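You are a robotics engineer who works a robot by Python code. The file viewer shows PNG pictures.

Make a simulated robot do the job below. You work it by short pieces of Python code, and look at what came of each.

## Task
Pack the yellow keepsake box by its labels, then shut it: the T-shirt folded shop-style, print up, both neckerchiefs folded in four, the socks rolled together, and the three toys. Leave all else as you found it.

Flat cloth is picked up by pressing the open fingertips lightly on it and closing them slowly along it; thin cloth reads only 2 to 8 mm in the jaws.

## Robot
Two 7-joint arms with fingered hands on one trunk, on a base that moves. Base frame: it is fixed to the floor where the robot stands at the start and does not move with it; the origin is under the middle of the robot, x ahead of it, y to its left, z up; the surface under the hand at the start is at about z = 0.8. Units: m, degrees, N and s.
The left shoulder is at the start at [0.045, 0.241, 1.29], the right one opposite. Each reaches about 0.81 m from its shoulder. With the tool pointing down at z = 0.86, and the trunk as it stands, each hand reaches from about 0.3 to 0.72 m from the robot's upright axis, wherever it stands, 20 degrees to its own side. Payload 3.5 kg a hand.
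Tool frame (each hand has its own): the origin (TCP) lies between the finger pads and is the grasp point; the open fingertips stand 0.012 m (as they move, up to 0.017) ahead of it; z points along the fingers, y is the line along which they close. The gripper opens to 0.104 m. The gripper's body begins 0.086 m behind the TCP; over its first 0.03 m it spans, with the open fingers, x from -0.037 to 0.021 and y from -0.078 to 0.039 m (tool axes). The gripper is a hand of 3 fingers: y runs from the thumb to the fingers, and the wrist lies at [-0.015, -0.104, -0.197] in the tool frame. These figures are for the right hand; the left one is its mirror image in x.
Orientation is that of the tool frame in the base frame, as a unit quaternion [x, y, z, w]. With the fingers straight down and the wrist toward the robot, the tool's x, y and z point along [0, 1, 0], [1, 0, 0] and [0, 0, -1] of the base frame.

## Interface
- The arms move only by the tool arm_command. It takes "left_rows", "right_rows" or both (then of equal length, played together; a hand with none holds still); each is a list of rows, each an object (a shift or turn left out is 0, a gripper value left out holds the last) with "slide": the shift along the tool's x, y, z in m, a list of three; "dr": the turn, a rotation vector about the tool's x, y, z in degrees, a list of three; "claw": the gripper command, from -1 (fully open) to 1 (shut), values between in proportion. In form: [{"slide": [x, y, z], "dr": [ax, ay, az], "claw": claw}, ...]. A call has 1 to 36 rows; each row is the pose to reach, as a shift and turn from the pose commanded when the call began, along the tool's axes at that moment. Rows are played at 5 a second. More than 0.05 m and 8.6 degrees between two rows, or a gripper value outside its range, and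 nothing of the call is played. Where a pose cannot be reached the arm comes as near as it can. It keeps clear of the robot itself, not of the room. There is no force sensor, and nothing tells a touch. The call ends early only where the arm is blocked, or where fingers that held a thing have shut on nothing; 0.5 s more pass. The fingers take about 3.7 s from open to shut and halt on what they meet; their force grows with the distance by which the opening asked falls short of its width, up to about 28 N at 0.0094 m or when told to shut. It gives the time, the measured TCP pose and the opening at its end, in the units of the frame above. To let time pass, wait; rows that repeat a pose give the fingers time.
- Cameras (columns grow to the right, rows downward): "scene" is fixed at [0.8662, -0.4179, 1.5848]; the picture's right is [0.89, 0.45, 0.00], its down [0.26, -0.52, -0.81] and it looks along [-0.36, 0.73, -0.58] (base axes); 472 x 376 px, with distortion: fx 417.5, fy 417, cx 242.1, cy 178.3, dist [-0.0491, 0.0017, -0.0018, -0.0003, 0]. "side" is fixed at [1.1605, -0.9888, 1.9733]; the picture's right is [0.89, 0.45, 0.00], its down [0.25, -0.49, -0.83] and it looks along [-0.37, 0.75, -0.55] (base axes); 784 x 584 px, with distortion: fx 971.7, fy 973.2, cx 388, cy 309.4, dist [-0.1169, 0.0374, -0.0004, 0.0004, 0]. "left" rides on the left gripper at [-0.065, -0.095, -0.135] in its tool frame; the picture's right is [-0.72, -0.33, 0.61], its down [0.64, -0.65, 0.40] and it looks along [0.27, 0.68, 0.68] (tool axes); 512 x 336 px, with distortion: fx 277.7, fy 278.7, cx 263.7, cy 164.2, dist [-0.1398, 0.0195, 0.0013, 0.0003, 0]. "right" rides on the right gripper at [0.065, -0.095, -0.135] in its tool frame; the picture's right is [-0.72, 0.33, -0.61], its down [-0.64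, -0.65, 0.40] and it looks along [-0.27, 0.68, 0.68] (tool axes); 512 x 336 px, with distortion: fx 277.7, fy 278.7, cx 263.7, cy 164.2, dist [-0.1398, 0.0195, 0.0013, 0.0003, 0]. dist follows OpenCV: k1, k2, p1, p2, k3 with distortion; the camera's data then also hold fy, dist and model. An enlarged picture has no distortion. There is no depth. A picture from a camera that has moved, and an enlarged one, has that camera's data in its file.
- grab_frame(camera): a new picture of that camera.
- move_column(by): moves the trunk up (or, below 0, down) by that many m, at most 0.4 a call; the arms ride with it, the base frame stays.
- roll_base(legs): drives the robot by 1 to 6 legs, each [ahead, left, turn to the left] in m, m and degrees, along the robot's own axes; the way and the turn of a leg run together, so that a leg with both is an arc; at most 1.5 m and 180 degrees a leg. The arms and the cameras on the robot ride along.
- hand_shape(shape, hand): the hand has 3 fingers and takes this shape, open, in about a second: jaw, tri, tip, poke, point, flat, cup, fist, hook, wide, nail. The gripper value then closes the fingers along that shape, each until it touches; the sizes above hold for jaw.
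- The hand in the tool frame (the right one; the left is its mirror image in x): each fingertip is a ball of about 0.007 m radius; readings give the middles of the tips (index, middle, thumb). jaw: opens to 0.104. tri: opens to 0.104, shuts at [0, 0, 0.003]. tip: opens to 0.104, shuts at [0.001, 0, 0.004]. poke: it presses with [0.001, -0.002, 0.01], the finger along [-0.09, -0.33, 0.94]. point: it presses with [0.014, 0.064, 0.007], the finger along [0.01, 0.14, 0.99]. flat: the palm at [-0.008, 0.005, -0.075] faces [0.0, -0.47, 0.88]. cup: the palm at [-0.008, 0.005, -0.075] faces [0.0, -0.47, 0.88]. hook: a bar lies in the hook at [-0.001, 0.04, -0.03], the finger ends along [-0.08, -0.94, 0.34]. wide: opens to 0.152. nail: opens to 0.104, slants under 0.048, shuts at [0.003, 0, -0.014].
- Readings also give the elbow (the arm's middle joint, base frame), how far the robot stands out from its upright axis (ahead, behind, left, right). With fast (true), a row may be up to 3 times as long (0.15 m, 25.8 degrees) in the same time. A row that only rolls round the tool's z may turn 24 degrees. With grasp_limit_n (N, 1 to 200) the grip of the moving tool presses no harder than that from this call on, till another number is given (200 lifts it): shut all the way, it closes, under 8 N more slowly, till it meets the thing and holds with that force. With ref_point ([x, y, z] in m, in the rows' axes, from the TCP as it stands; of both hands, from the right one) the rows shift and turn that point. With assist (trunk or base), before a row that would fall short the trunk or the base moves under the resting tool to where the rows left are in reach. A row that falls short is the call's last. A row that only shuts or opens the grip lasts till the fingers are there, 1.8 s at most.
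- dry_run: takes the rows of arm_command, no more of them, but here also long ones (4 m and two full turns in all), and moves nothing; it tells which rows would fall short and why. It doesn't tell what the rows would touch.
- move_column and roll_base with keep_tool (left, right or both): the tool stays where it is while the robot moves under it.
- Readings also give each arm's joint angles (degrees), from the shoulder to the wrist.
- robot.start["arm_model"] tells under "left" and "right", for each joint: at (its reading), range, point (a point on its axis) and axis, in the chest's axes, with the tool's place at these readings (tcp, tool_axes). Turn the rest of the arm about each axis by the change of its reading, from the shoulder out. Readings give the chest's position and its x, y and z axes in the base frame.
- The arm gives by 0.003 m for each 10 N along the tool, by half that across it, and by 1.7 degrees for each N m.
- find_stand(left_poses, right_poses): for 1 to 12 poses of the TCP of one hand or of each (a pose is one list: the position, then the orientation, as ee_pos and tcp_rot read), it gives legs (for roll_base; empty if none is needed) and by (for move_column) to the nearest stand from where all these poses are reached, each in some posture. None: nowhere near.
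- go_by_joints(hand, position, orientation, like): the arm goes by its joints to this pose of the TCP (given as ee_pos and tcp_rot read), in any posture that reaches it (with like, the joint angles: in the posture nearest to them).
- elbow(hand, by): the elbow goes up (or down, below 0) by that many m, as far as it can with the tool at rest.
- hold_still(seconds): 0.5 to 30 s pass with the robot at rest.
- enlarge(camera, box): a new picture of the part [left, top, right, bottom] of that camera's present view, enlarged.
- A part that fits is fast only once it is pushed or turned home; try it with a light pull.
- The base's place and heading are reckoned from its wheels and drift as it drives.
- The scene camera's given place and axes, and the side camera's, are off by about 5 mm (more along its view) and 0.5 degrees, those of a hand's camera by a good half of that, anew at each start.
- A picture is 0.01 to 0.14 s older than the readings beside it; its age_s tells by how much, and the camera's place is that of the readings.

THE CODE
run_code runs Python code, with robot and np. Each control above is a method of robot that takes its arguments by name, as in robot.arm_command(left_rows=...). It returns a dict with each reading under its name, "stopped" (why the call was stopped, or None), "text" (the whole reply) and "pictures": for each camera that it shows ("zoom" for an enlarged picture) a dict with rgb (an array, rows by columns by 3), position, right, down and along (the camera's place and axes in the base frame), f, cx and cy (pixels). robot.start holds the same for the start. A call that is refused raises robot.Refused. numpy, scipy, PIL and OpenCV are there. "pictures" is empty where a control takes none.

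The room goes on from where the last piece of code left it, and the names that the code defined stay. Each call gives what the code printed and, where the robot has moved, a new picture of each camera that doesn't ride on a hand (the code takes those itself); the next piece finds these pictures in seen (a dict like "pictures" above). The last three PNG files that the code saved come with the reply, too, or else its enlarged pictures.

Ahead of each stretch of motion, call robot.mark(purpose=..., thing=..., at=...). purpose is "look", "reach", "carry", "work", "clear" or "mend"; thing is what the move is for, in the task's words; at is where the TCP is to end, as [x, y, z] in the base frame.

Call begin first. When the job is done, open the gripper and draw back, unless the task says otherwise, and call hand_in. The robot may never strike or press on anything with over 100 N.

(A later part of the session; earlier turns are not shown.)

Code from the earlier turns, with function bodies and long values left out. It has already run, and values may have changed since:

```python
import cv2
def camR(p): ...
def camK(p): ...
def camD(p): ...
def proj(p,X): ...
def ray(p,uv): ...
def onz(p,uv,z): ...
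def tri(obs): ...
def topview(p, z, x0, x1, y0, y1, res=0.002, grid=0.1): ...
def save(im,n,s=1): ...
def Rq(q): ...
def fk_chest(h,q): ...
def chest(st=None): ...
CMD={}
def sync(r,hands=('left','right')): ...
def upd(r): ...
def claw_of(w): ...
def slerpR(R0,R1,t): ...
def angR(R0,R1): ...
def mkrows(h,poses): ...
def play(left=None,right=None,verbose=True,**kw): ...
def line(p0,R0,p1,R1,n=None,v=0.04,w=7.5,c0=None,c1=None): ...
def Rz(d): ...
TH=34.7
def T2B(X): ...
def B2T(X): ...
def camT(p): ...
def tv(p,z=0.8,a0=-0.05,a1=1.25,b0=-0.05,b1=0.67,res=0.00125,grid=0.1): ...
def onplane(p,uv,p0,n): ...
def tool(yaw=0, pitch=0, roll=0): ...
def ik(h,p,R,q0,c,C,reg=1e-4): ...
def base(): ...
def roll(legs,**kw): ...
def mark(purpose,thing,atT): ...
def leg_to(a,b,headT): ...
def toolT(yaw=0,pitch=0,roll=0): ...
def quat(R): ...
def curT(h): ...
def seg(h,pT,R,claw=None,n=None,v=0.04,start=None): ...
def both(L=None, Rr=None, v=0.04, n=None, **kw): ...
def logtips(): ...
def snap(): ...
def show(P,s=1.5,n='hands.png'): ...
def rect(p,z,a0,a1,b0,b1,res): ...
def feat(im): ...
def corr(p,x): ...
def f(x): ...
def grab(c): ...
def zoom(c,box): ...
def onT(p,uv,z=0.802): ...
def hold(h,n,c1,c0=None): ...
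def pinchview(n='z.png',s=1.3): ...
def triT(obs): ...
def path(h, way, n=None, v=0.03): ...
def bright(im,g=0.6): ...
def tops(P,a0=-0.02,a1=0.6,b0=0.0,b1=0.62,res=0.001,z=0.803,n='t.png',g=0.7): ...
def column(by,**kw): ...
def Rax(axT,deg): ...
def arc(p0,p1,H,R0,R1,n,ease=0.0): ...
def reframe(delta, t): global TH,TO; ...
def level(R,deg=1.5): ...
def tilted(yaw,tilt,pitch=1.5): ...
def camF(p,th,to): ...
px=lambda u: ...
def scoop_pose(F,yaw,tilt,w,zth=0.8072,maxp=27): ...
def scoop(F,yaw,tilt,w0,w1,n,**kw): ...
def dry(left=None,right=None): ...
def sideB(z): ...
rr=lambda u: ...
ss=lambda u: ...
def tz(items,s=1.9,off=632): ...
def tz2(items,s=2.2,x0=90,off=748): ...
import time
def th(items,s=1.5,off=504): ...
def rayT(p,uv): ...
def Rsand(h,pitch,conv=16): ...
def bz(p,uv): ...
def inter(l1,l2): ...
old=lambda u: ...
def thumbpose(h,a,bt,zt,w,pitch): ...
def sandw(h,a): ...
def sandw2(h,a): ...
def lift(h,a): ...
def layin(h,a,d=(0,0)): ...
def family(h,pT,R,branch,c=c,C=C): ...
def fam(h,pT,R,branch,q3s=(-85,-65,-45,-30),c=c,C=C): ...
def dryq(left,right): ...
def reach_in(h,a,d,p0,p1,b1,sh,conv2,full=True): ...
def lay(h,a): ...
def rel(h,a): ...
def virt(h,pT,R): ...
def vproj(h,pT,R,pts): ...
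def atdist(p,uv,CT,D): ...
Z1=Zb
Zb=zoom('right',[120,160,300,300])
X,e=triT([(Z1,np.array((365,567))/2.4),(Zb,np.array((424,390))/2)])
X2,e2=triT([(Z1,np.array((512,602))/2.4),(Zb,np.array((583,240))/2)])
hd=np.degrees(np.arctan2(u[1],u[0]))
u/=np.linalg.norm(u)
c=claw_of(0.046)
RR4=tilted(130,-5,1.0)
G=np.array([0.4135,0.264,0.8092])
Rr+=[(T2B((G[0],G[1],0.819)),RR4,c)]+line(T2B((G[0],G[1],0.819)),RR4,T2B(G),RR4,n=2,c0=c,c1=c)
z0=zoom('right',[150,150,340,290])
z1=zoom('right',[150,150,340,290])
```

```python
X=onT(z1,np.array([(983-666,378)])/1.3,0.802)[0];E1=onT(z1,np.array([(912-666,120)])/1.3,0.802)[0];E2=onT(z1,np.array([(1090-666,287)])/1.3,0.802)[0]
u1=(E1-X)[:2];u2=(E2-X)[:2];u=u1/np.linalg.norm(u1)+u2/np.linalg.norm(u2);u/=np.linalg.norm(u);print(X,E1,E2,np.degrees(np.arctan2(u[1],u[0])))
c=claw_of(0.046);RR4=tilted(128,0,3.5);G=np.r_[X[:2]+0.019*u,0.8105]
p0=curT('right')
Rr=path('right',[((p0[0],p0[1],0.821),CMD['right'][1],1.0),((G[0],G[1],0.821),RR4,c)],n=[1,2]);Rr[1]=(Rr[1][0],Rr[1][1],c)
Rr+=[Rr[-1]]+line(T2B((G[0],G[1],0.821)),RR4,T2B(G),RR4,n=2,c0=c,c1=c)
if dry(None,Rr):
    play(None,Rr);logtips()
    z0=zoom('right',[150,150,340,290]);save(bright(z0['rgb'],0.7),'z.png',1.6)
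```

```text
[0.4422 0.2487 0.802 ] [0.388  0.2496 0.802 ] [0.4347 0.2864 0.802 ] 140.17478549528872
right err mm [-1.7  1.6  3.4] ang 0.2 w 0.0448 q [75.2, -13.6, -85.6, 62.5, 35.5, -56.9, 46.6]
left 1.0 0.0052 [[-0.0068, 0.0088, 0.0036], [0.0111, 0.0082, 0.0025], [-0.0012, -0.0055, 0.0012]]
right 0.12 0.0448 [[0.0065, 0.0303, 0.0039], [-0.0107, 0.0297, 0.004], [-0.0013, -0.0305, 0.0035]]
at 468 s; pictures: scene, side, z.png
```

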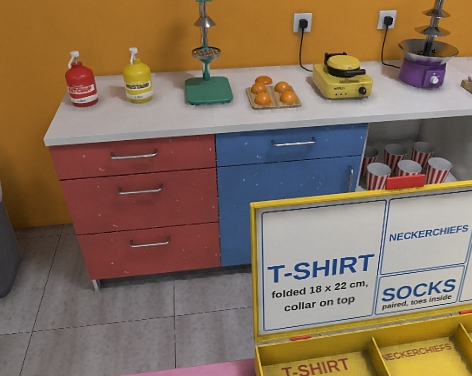

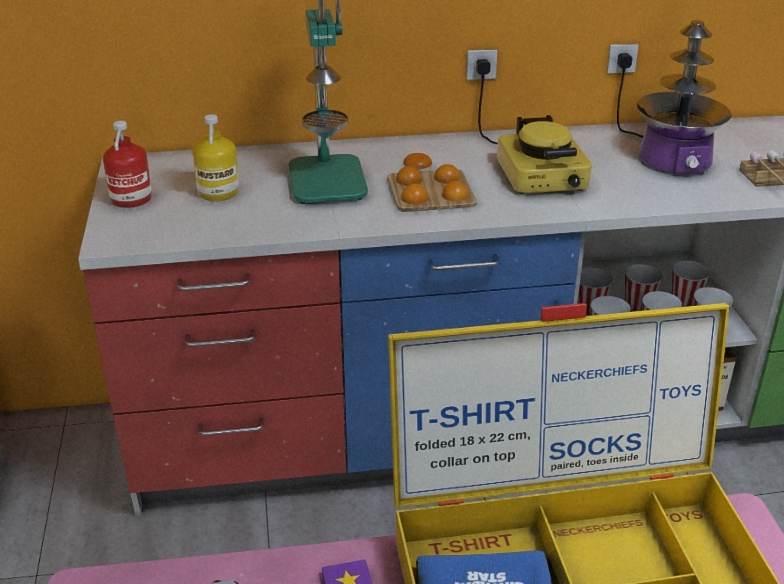

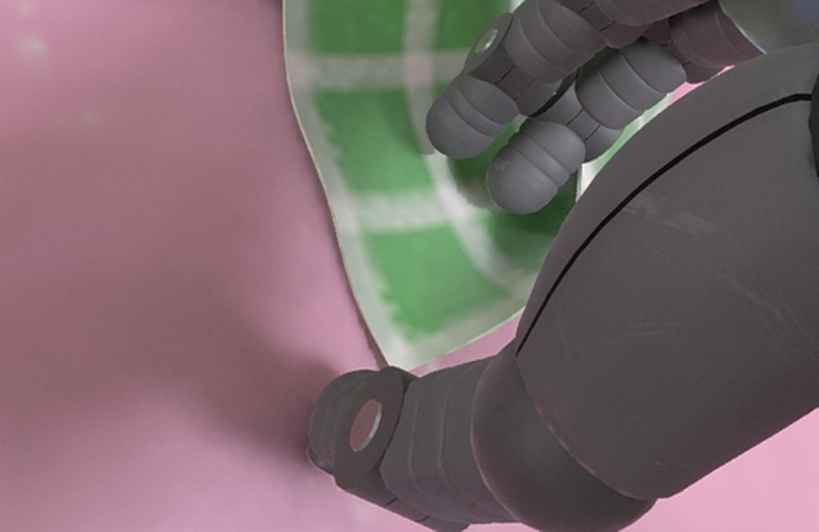

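```python
G=curT('right')
Rr=path('right',[((G[0],G[1],0.8105),tilted(128,0,2.2),claw_of(0.046)),((G[0],G[1],0.8103),tilted(128,0,3.0),claw_of(0.018))],n=[1,7])
play(None,Rr,grasp_limit_n=12);logtips()
z0=zoom('right',[150,150,340,290]);save(bright(z0['rgb'],0.7),'z.png',1.6)
```

```text
right err mm [-2.1  2.   2.7] ang 0.4 w 0.0178 q [75.3, -14.0, -85.4, 61.7, 35.8, -57.1, 46.4]
left 1.0 0.0052 [[-0.0068, 0.0088, 0.0036], [0.0111, 0.0082, 0.0025], [-0.0012, -0.0055, 0.0012]]
right 0.65 0.0178 [[0.006, 0.0153, 0.0041], [-0.0115, 0.0161, 0.0047], [-0.0003, -0.0145, 0.0037]]
at 470 s; pictures: scene, side, z.png
```

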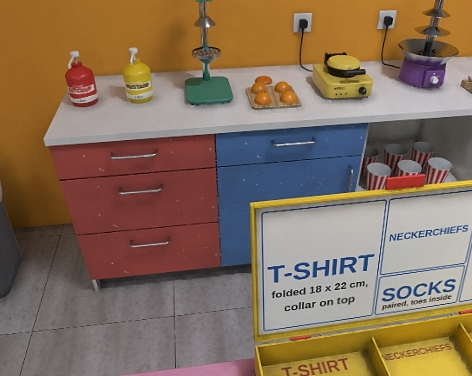

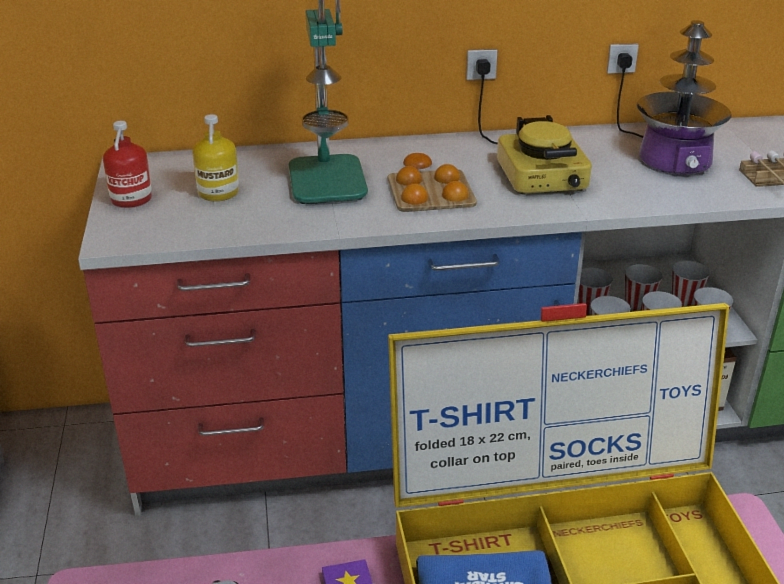

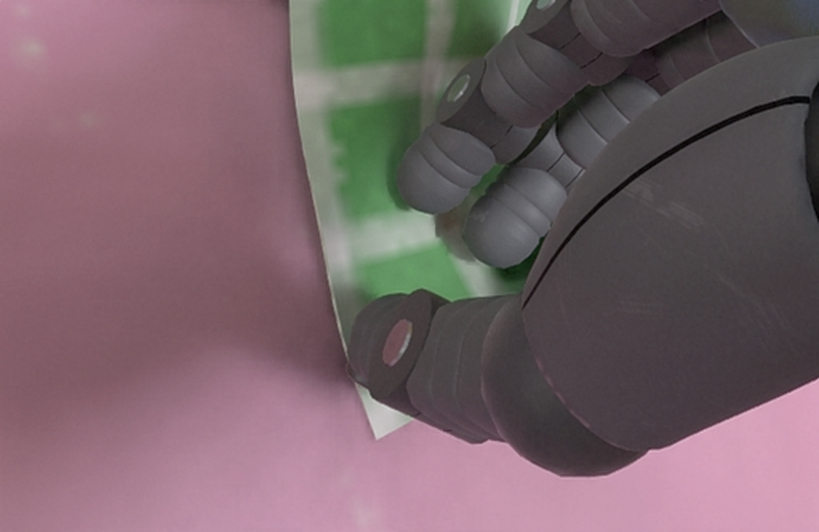

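```python
X=onT(z0,np.array([(377,438)])/1.6,0.802)[0];print(X)
c=claw_of(0.044);RR5=tilted(195,-20,4);p0=curT('right')
Rr=path('right',[((p0[0],p0[1],0.83),CMD['right'][1],claw_of(0.03)),((0.445,0.255,0.87),RR5,c)],n=[2,10])
L=path('left',[((0.33,0.42,0.92),tilted(80,0,22))],n=[12])
if dry(L,Rr): play(L,Rr)
P=snap();show(P)
Zb=zoom('right',[120,140,330,300]);save(bright(Zb['rgb'],0.7),'z.png',2)
```

```text
[0.4501 0.2432 0.802 ]
left err mm [ 0.1  0.5 -0.4] ang 0.2 w 0.0052 q [104.3, 55.2, -111.8, 90.8, 36.0, -26.0, 67.0]
right err mm [-1.3  1.5  0.5] ang 0.5 w 0.0429 q [83.8, -3.9, -84.8, 66.1, 86.4, -45.5, -49.1]
at 473 s; pictures: scene, side, hands.png, z.png
```

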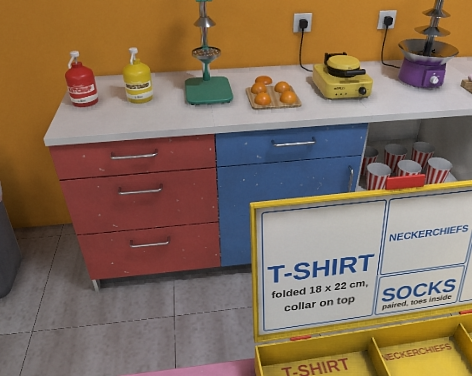

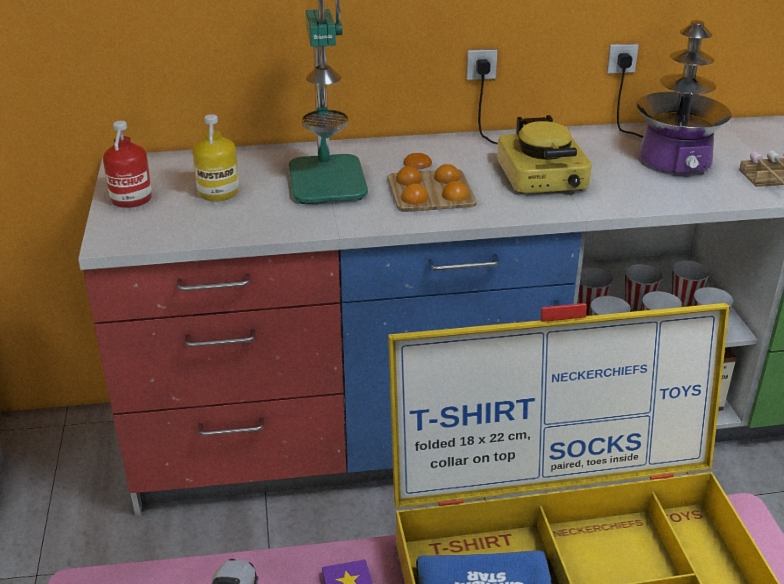

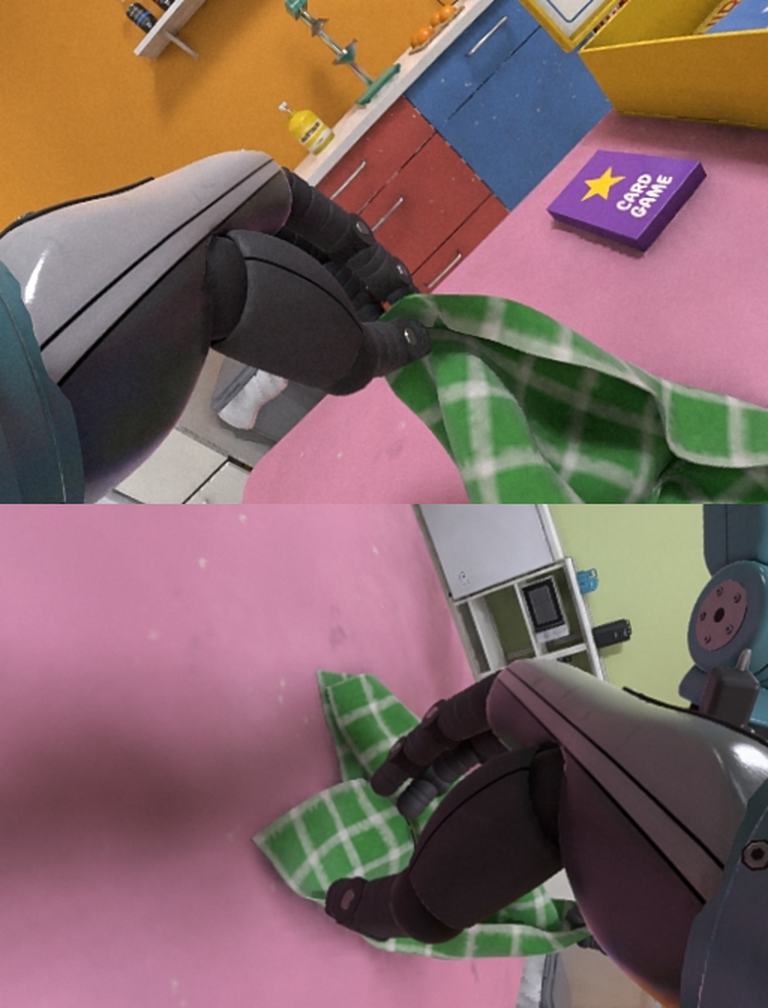

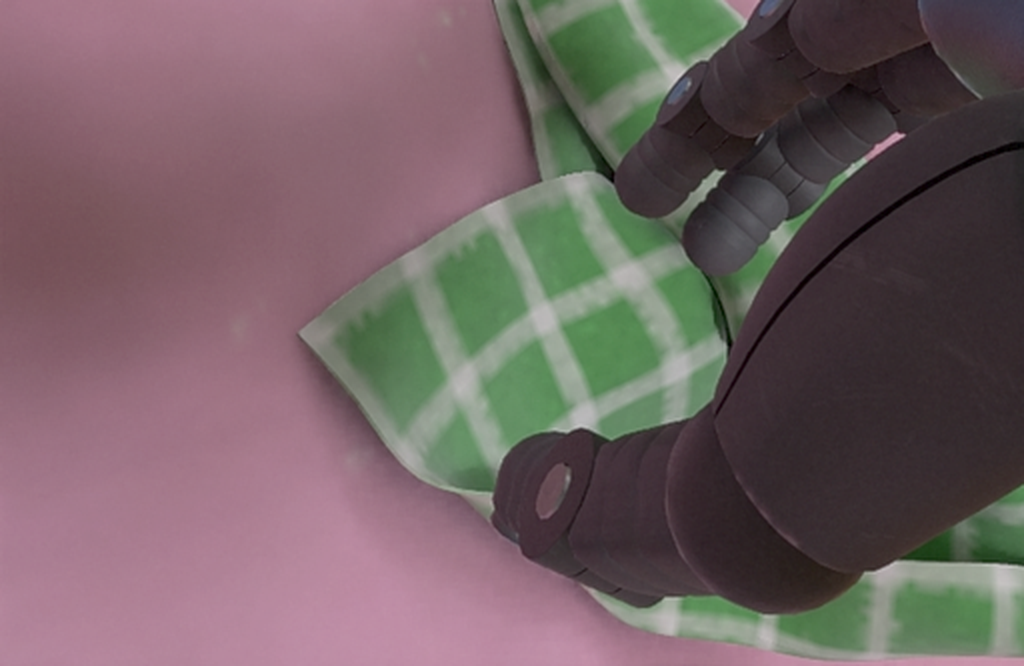

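```python
q=lambda u,z:onT(Zb,np.array([u])/2,z)[0]
T0=q((298,333),0.802);print(T0,q((408,258),0.802),q((493,205),0.802),q((463,382),0.802))
d1=np.linalg.norm(q((408,258),0.802)-T0);print(d1,np.linalg.norm(q((493,205),0.802)-T0))
for z in(0.802,0.806,0.81,0.814,0.818): Y=q((398,458),z);print(z,Y.round(4),np.linalg.norm(Y-T0).round(4))
```

```text
[0.4545 0.2459 0.802 ] [0.4229 0.2494 0.802 ] [0.3926 0.2538 0.802 ] [0.425  0.2794 0.802 ]
0.031783813292330404 0.06238490350820478
0.802 [0.4485 0.2797 0.802 ] 0.0344
0.806 [0.4515 0.2773 0.806 ] 0.0318
0.81 [0.4546 0.2749 0.81  ] 0.0301
0.814 [0.4576 0.2725 0.814 ] 0.0293
0.818 [0.4606 0.2701 0.818 ] 0.0296
at 473 s; pictures: none, as the robot has not moved
```

```python
c=claw_of(0.042);RR5=tilted(190,-12,1.5)
Rr=path('right',[((0.441,0.276,0.835),RR5,c),((0.440,0.281,0.8112),RR5,c)],n=[3,3])
if dry(None,Rr):
    play(None,Rr)
    z0=zoom('right',[150,150,340,290])
    play(None,path('right',[(curT('right'),RR5,claw_of(0.016))],n=[6]),grasp_limit_n=10)
    z1=zoom('right',[150,150,340,290]);logtips()
    save(bright(np.hstack([z0['rgb'],z1['rgb']]),0.7),'z.png',1.3)
```

```text
right err mm [-0.8  1.4  2. ] ang 0.2 w 0.0418 q [79.6, -17.5, -81.0, 35.2, 93.0, -50.5, -62.9]
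right err mm [-1.   1.6  0.9] ang 0.2 w 0.0141 q [79.5, -17.5, -81.0, 35.1, 93.0, -50.4, -62.9]
left 1.0 0.0052 [[-0.0068, 0.0088, 0.0036], [0.0111, 0.0082, 0.0025], [-0.0012, -0.0055, 0.0012]]
right 0.69 0.0141 [[0.0064, 0.0088, 0.0017], [-0.0109, 0.0118, 0.0017], [0.0009, -0.0056, -0.0005]]
at 477 s; pictures: scene, side, z.png
```

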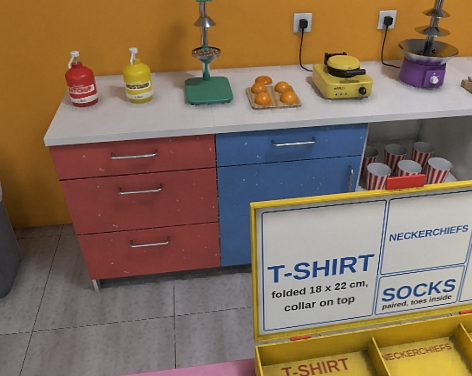

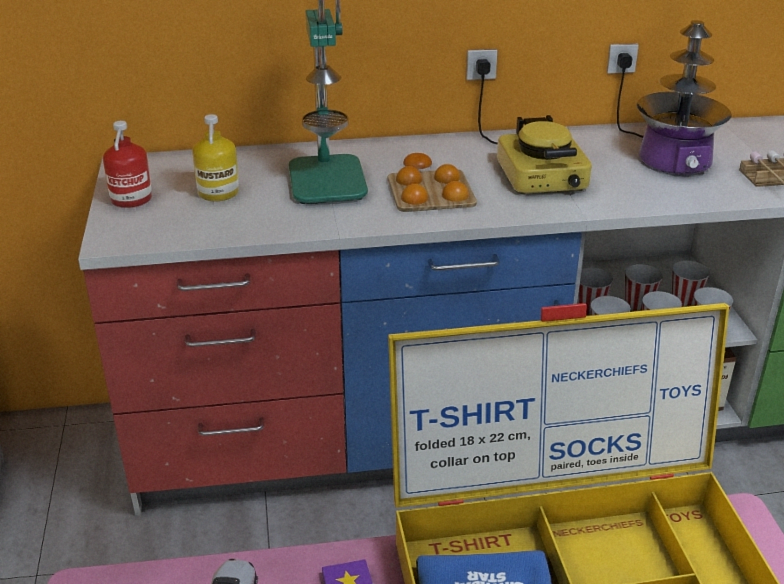

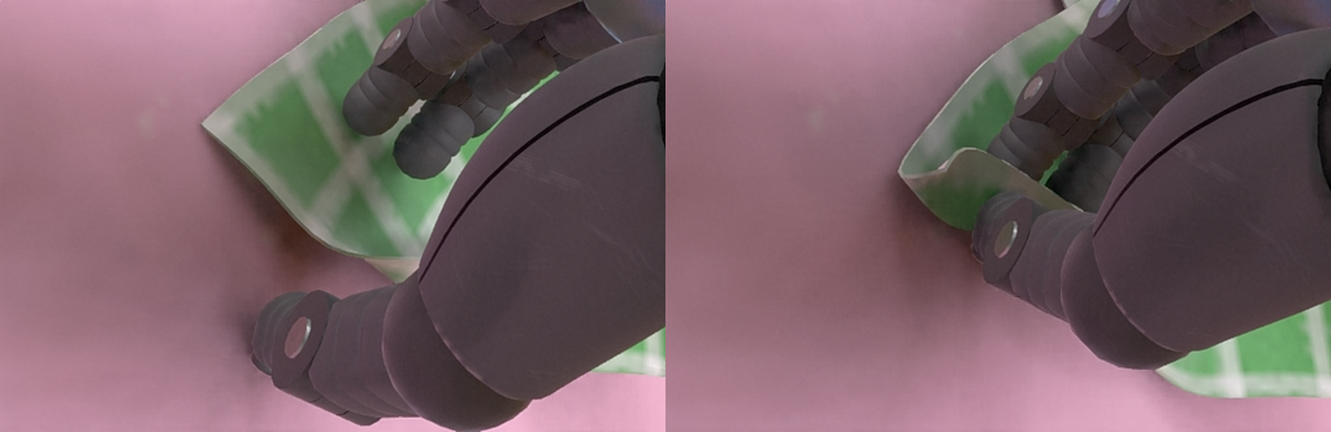

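```python
p0=curT('right')
Rr=hold('right',3,1.0)+line(CMD['right'][0],RR5,T2B((p0[0],p0[1],0.822)),RR5,n=2,c0=1,c1=1)+line(T2B((p0[0],p0[1],0.822)),RR5,T2B((p0[0]+0.003,p0[1]-0.005,0.87)),RR5,n=3,c0=1,c1=1)
mark('work','green neckerchief: hold it up by two corners',(0.62,0.15,1.1))
play(None,Rr,grasp_limit_n=10);logtips()
P=snap();show(P)
```

```text
right err mm [-1.1  1.8  0.5] ang 0.2 w 0.0044 q [86.1, -12.0, -82.8, 48.4, 93.3, -52.9, -51.7]
left 1.0 0.0052 [[-0.0068, 0.0088, 0.0036], [0.0111, 0.0082, 0.0025], [-0.0012, -0.0055, 0.0012]]
right 1.0 0.0044 [[0.0053, 0.0069, 0.004], [-0.0106, 0.0071, 0.0032], [-0.0002, -0.0059, 0.0017]]
at 479 s; pictures: scene, side, hands.png
```

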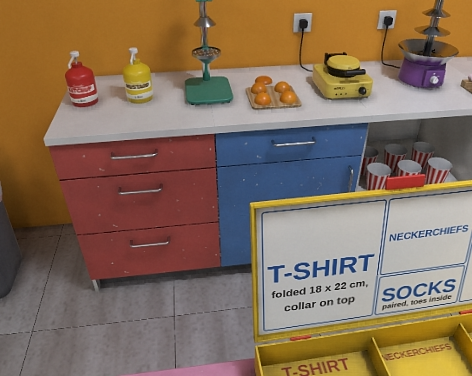

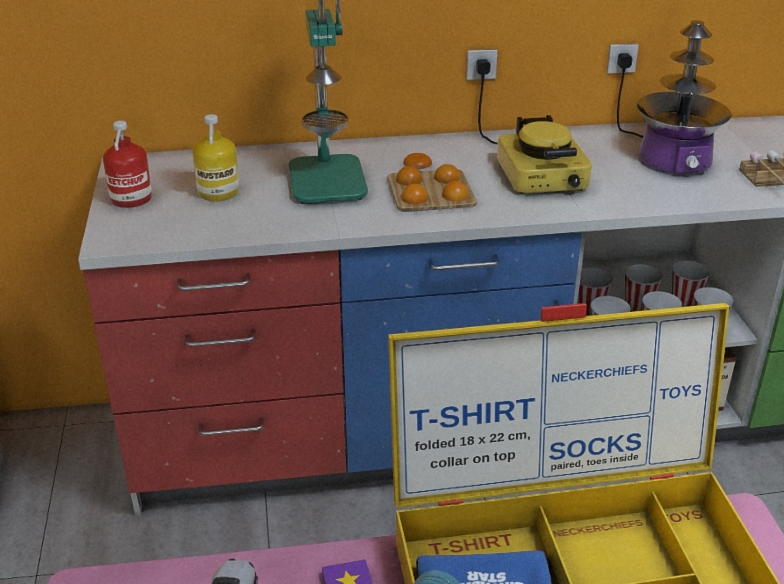

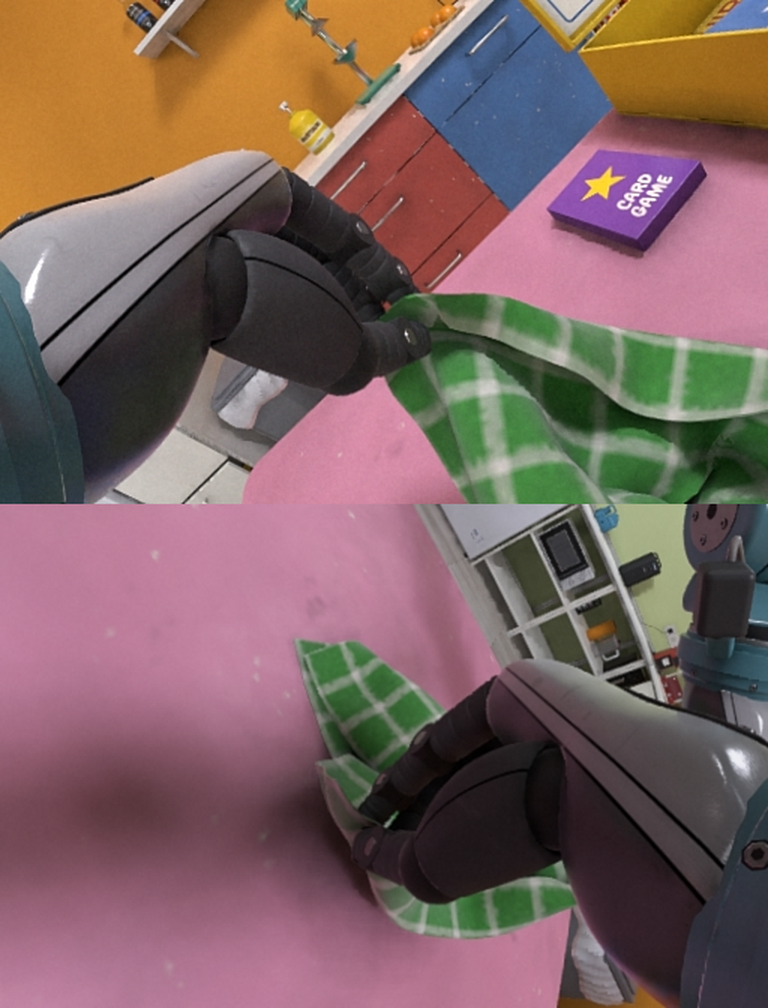

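```python
RLh=tilted(8,20,5);RRh=tilted(178,-10,5)
L=path('left',[((0.38,0.425,1.0),slerpR(CMD['left'][1],RLh,.45)),((0.47,0.42,1.11),RLh)],n=[6,7])
Rr=path('right',[((0.465,0.24,0.98),slerpR(RR5,RRh,.45)),((0.47,0.205,1.11),RRh)],n=[6,7])
print(max(np.linalg.norm(a[0]-b[0]) for a,b in zip(L,Rr)))
if dry(L,Rr): play(L,Rr)
time.sleep(1)
P=snap();show(P)
```

```text
0.21500000000000008
left err mm [-0.6  0.7  0.6] ang 0.2 w 0.0052 q [118.6, 27.9, -97.3, 50.8, 130.9, -65.4, -70.2]
right err mm [-0.5  1.   0.3] ang 0.2 w 0.0044 q [113.6, 1.6, -77.6, 80.7, 97.7, -61.6, -9.5]
at 484 s; pictures: scene, side, hands.png
```

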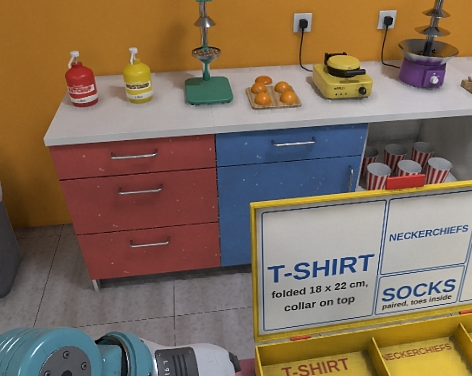

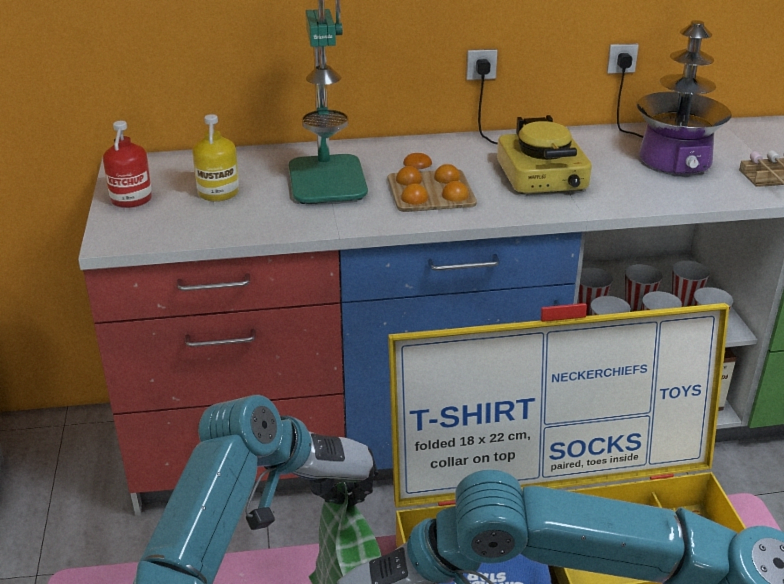

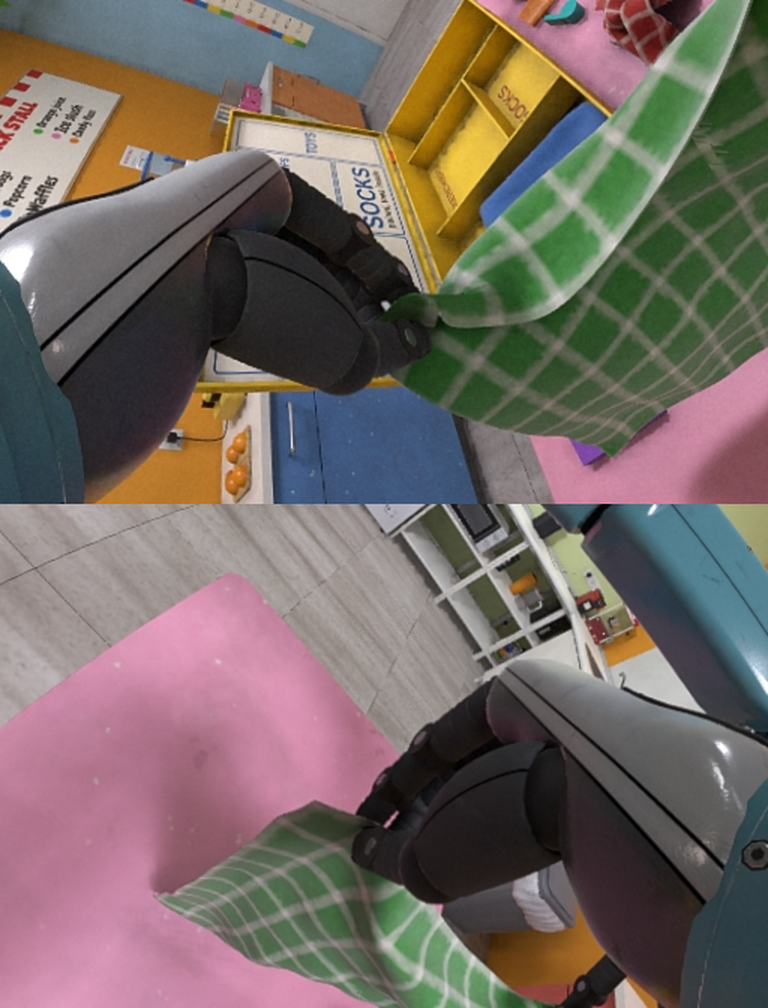

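```python
Za=zoom('left',[250,0,512,320]);Zb=zoom('right',[90,170,400,336])
save(bright(np.vstack([Za['rgb'],Zb['rgb']]),0.6),'z.png',2.2)
```

```text
at 484 s; pictures: z.png
```

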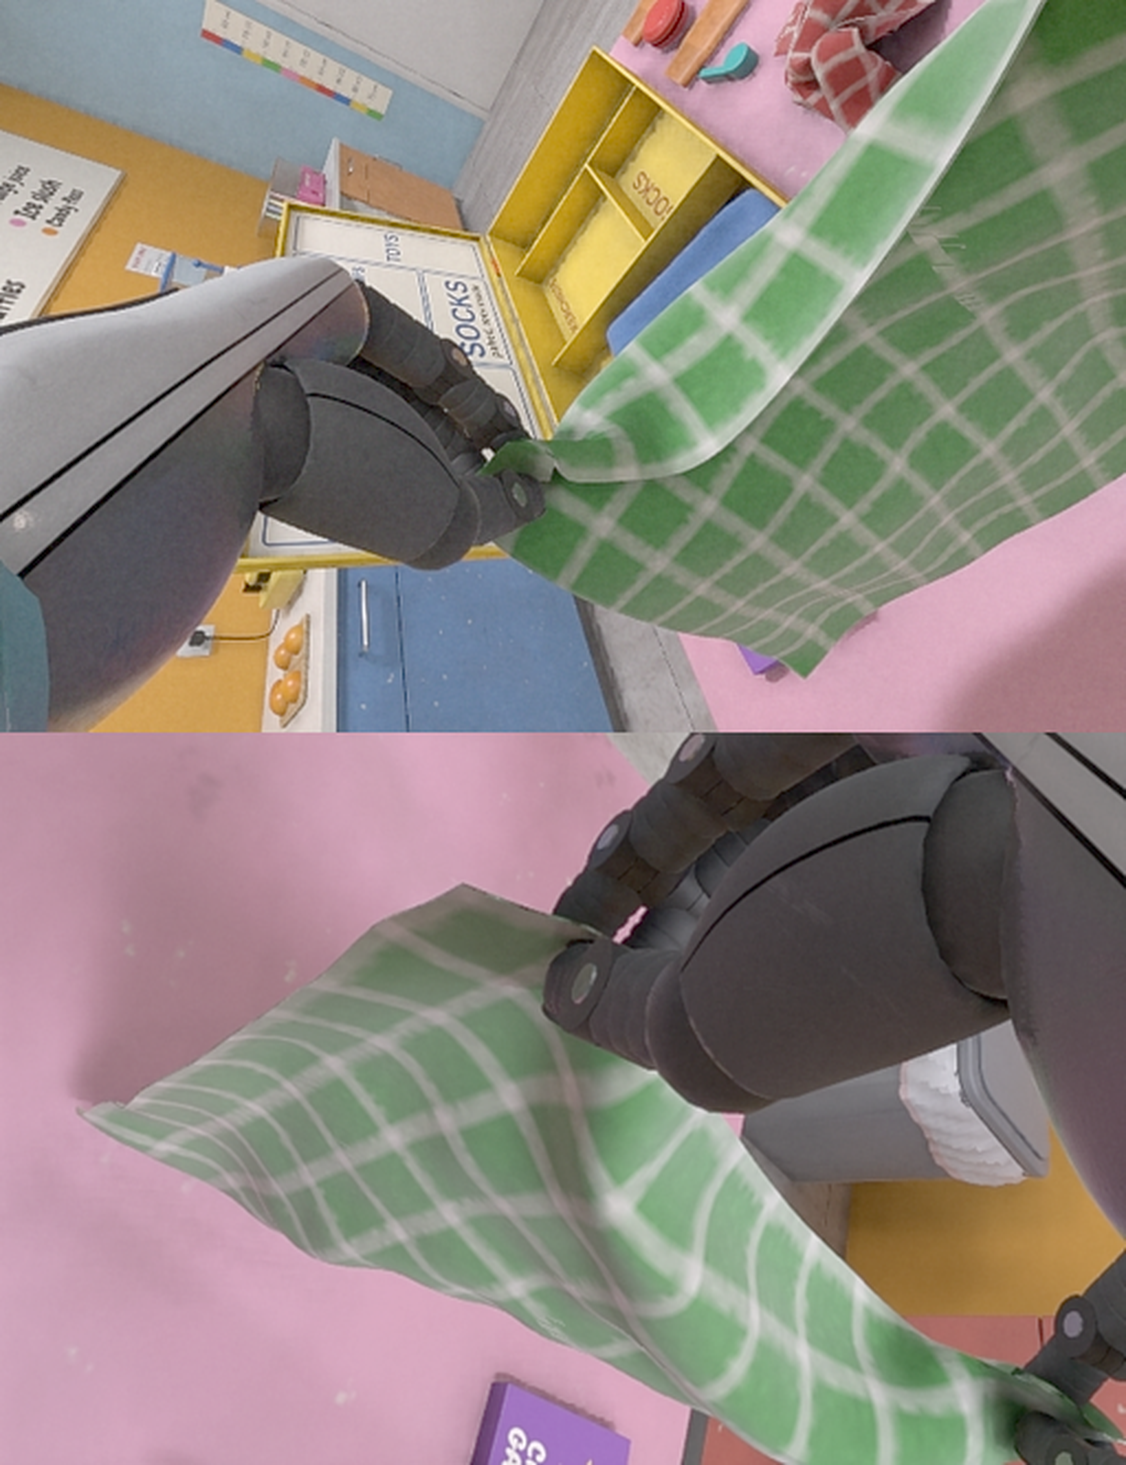

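```python
for z in(0.81,0.82,0.83,0.84,0.85,0.86):
    A_=onT(Za,np.array([(808,680)])/2.2,z)[0];B_=onT(Zb,np.array([(78,1110-732)])/2.2,z)[0]
    print(z,A_.round(3),np.linalg.norm(A_-curT('left')).round(3),B_.round(3),np.linalg.norm(B_-curT('right')).round(3),np.linalg.norm(A_-B_).round(3))
# top edge crossings, lip seen by both
n=Rz(TH)@np.array([1.,0,0])
for u in((680,1130),(725,1165),(770,1215),(805,1265),(860,1320),(975,1375)):
    print([B2T(onplane(Zb,[(np.array(u)-[0,732])/2.2],T2B((a,0,0)),n)[0]).round(3).tolist() for a in(0.45,0.47)])
for u in((635,470),(715,450),(785,375),(860,285),(930,155),(1015,35)):
    print('L',[B2T(onplane(Za,[np.array(u)/2.2],T2B((a,0,0)),n)[0]).round(3).tolist() for a in(0.43,0.45,0.47)])
```

```text
0.81 [0.43  0.537 0.81 ] 0.324 [0.454 0.215 0.81 ] 0.301 0.322
0.82 [0.428 0.531 0.82 ] 0.313 [0.457 0.213 0.82 ] 0.29 0.319
0.83 [0.427 0.525 0.83 ] 0.302 [0.46 0.21 0.83] 0.28 0.316
0.84 [0.426 0.519 0.84 ] 0.291 [0.463 0.208 0.84 ] 0.27 0.313
0.85 [0.425 0.513 0.85 ] 0.28 [0.466 0.206 0.85 ] 0.26 0.31
0.86 [0.423 0.507 0.86 ] 0.269 [0.469 0.203 0.86 ] 0.25 0.307
[[0.45, 0.293, 1.056], [0.47, 0.264, 1.082]]
[[0.45, 0.313, 1.058], [0.47, 0.281, 1.084]]
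[[0.45, 0.342, 1.055], [0.47, 0.305, 1.082]]
[[0.45, 0.373, 1.047], [0.47, 0.332, 1.076]]
[[0.45, 0.413, 1.045], [0.47, 0.365, 1.074]]
[[0.45, 0.456, 1.066], [0.47, 0.401, 1.091]]
L [[0.43, 0.359, 1.128], [0.45, 0.381, 1.098], [0.47, 0.403, 1.068]]
L [[0.43, 0.349, 1.115], [0.45, 0.367, 1.08], [0.47, 0.386, 1.045]]
L [[0.43, 0.328, 1.119], [0.45, 0.339, 1.086], [0.47, 0.349, 1.053]]
L [[0.43, 0.31, 1.125], [0.45, 0.314, 1.093], [0.47, 0.317, 1.062]]
L [[0.43, 0.294, 1.136], [0.45, 0.291, 1.109], [0.47, 0.288, 1.082]]
L [[0.43, 0.283, 1.14], [0.45, 0.275, 1.115], [0.47, 0.268, 1.09]]
at 484 s; pictures: none, as the robot has not moved
```

```python
RLh=tilted(5,15,5);RRh=tilted(178,-5,5)
L=path('left',[((0.47,0.42,1.135),RLh)],n=[6]);Rr=path('right',[((0.47,0.178,1.135),RRh)],n=[6])
if dry(L,Rr): play(L,Rr)
time.sleep(1.5)
P=snap();show(P)
```

```text
left err mm [ 0.1  0.6 -0.4] ang 0.2 w 0.0048 q [118.8, 17.2, -94.4, 27.8, 133.9, -80.9, -77.0]
right err mm [-0.4  1.6  0.2] ang 0.4 w 0.0044 q [115.3, 1.2, -74.4, 80.7, 102.0, -65.2, -6.5]
at 486 s; pictures: scene, side, hands.png
```

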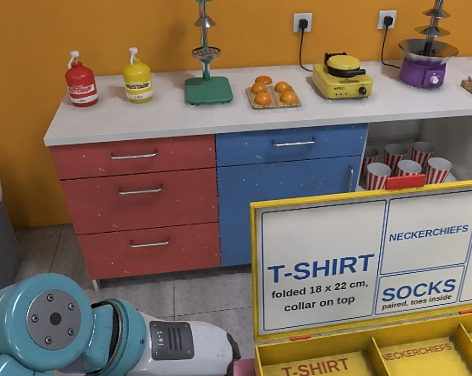

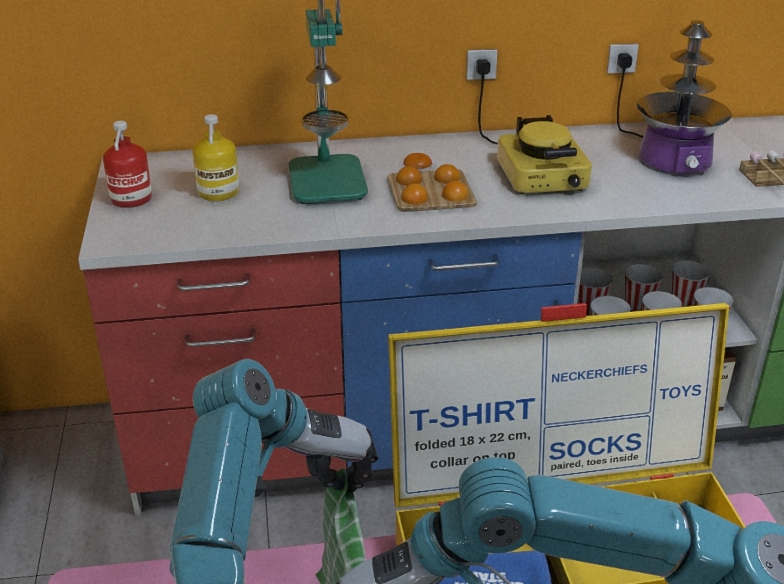

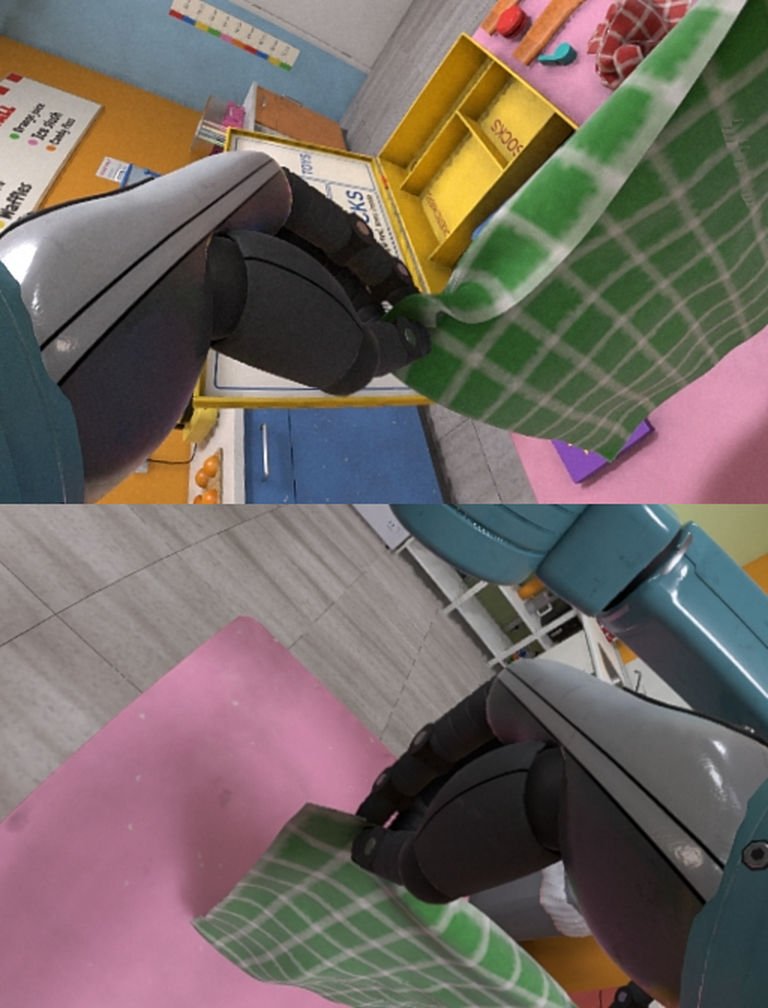

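```python
for z in(0.84,0.85,0.86):
    A_=onT(P['left'],np.array([(612,461)])/1.5,z)[0];B_=onT(P['right'],np.array([(192,921-504)])/1.5,z)[0]
    print(z,A_.round(3),np.linalg.norm(A_-curT('left')).round(3),B_.round(3),np.linalg.norm(B_-curT('right')).round(3),np.linalg.norm(A_-B_).round(3))
def sideview(p,a,b0,b1,z0,z1,res=0.0008):
    bb,zz=np.meshgrid(np.arange(b0,b1,res),np.arange(z1,z0,-res))
    X=np.stack([np.full_like(bb,a),bb,zz],-1).reshape(-1,3)@Rz(TH).T+T2B((0,0,0))
    uv=np.array(proj(p,X),float).reshape(bb.shape+(2,)).astype(np.float32);uv=np.nan_to_num(uv,nan=-1)
    im=cv2.remap(p['rgb'],uv[...,0],uv[...,1],cv2.INTER_LINEAR)
    for b in np.arange(np.ceil(b0/0.05)*0.05,b1,0.05):
        x=int((b-b0)/res);cv2.line(im,(x,0),(x,im.shape[0]),(160,160,160),1);cv2.putText(im,'%.2f'%b,(x+2,12),0,0.4,(0,255,255),1)
    for z in np.arange(np.ceil(z0/0.05)*0.05,z1,0.05):
        y=int((z1-z)/res);cv2.line(im,(0,y),(im.shape[1],y),(160,160,160),1);cv2.putText(im,'%.2f'%z,(2,y-2),0,0.4,(0,255,255),1)
    return im
save(bright(np.hstack([sideview(P[c],0.47,0.08,0.55,0.78,1.2) for c in('left','right')]),0.7),'t.png')
```

```text
0.84 [0.442 0.51  0.84 ] 0.31 [0.454 0.205 0.84 ] 0.297 0.304
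0.85 [0.44  0.505 0.85 ] 0.299 [0.457 0.203 0.85 ] 0.286 0.302
0.86 [0.439 0.5   0.86 ] 0.288 [0.46 0.2  0.86] 0.276 0.3
at 486 s; pictures: t.png
```

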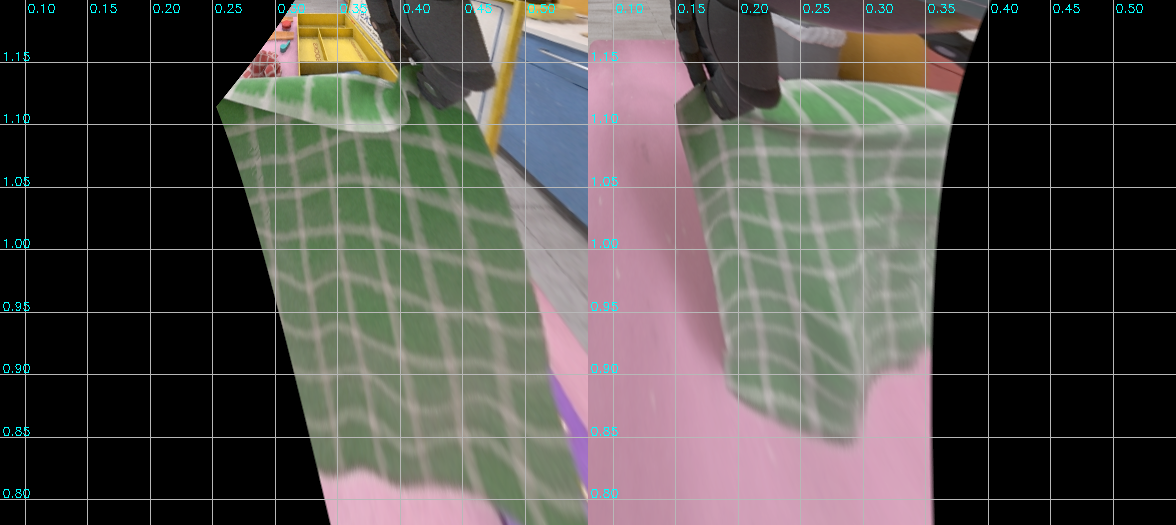

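```python
print([onT(P['right'],np.array([u])/1.5,0.80)[0].round(3) for u in((100,735-504),(20,800-504),(210,640-504))])
RLh=tilted(3,-20,5);RRh=tilted(180,3,5)
L=path('left',[((0.41,0.256,1.105),RLh)],n=[12]);Rr=path('right',[((0.41,0.013,1.135),RRh)],n=[12])
print(max(np.linalg.norm(a[0]-b[0]) for a,b in zip(L,Rr)))
if dry(L,Rr):
    mark('work','green neckerchief: lay it down folded in half',(0.43,0.013,0.84))
    play(L,Rr)
time.sleep(2)
P=snap();show(P)
```

```text
[array([0.342, 0.022, 0.8  ]), array([0.445, 0.015, 0.8  ]), array([0.125, 0.019, 0.8  ])]
0.24484484883288848
left err mm [-0.1  0.7 -0.4] ang 0.3 w 0.0048 q [118.3, 40.9, -97.5, 61.2, 146.0, -95.2, -51.9]
right err mm [-1.2  0.9 -0.5] ang 0.6 w 0.0044 q [135.1, -6.4, -85.9, 94.3, 116.6, -45.6, 15.8]
at 490 s; pictures: scene, side, hands.png
```

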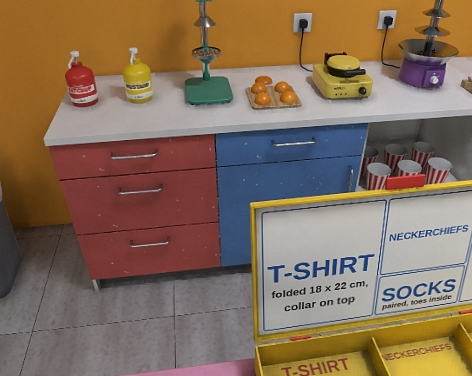

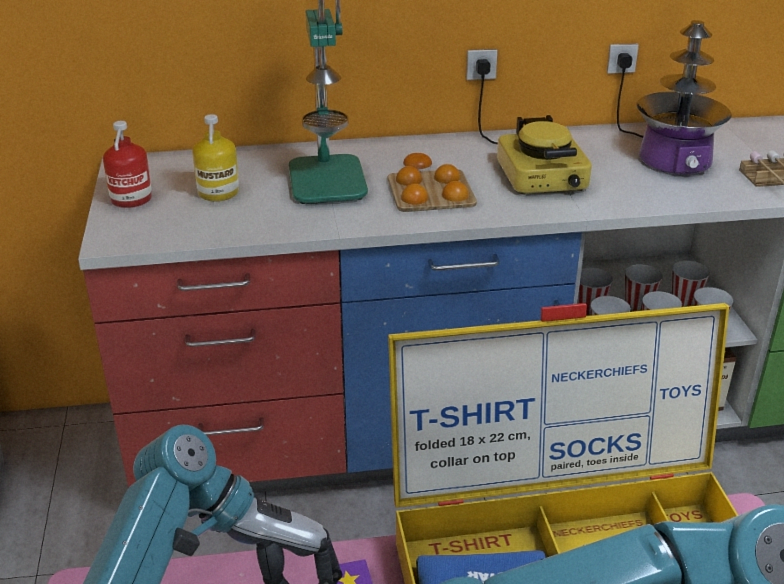

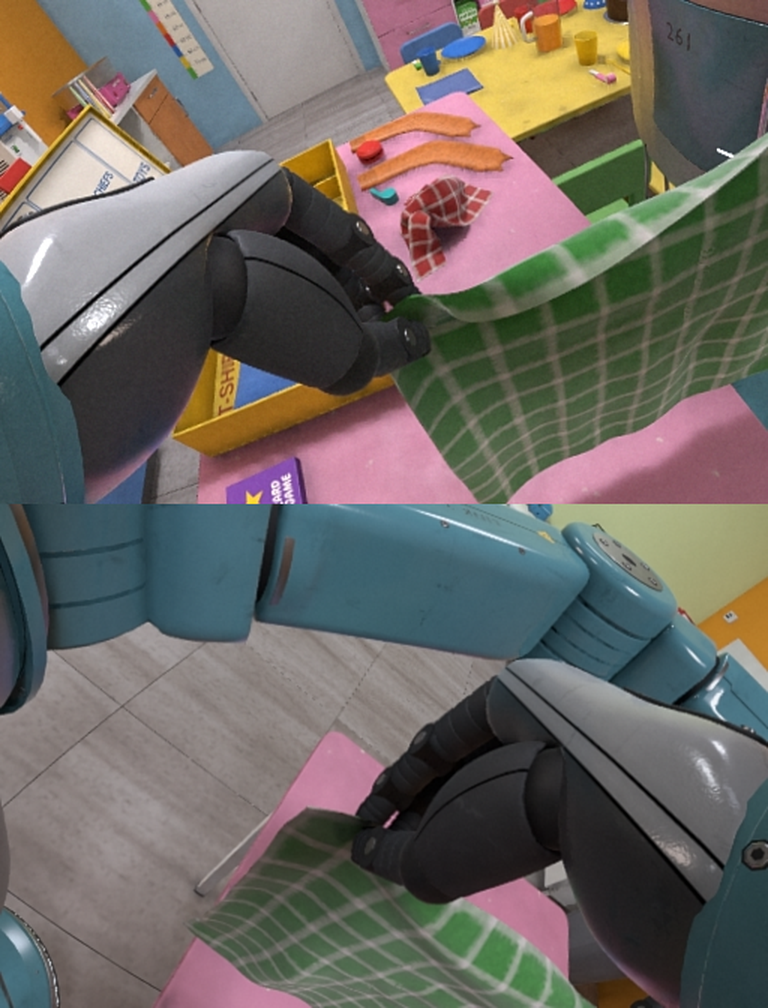

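```python
for z in(0.835,0.85):
    print(z,'near corner',onT(P['right'],np.array([(188,929-504)])/1.5,z)[0].round(3),[onT(P['right'],np.array([u])/1.5,z)[0].round(3) for u in((250,980-504),(300,1005-504))])
    print('  L',[onT(P['left'],np.array([u])/1.5,z)[0].round(3) for u in((505,503),(540,475),(600,445),(680,405),(760,372))])
tops(P,0.25,0.6,-0.1,0.4,res=0.0008,z=0.845)
```

```text
0.835 near corner [0.399 0.    0.835] [array([0.41 , 0.076, 0.835]), array([0.408, 0.135, 0.835])]
  L [array([0.395, 0.265, 0.835]), array([0.405, 0.227, 0.835]), array([0.408, 0.167, 0.835]), array([0.41 , 0.086, 0.835]), array([0.402, 0.006, 0.835])]
0.85 near corner [ 0.404 -0.002  0.85 ] [array([0.414, 0.072, 0.85 ]), array([0.412, 0.128, 0.85 ])]
  L [array([0.391, 0.264, 0.85 ]), array([0.402, 0.227, 0.85 ]), array([0.405, 0.17 , 0.85 ]), array([0.406, 0.092, 0.85 ]), array([0.399, 0.014, 0.85 ])]
at 490 s; pictures: t.png
```

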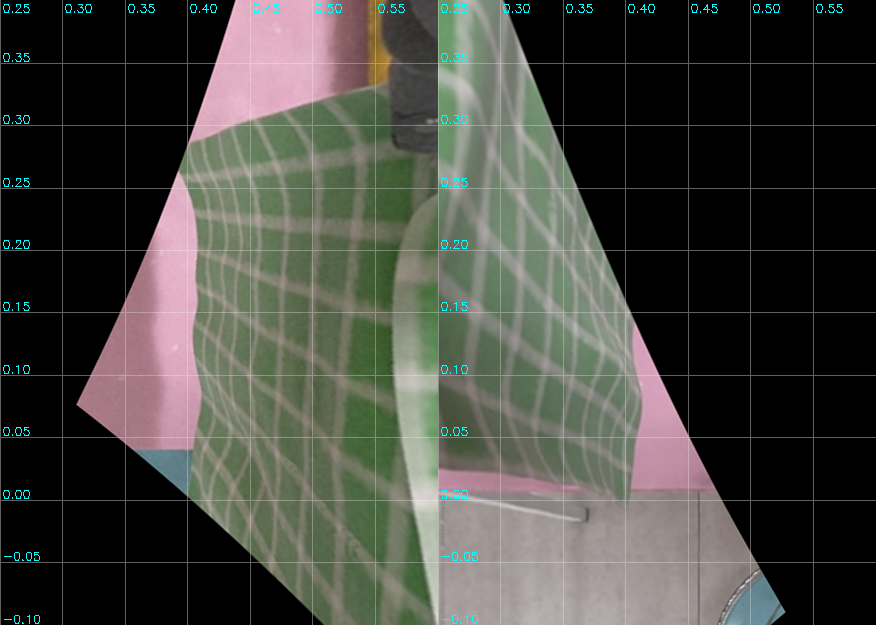

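```python
DZ=0.038;BR,BL=0.005,0.247
way=[(0.425,1.115),(0.455,1.075),(0.51,1.02),(0.565,0.965)];nn=[2,3,4,4]
L=path('left',[((a,BL,z-DZ),RLh) for a,z in way],n=nn);Rr=path('right',[((a,BR,z),RRh) for a,z in way],n=nn)
if dry(L,Rr): play(L,Rr)
P=snap();show(P);tops(P,0.3,0.7,-0.1,0.4,res=0.0008,z=0.802)
```

```text
right hand would fall short: row 11, 12, 13 (row 11: the arm would meet the robot's body; short by 0.005 m and 0.0 degrees; the last pose is in reach with the trunk moved by -0.05 m; with assist the robot looks for a place from which the rows are in reach)
at 490 s; pictures: scene, side, hands.png, t.png
```

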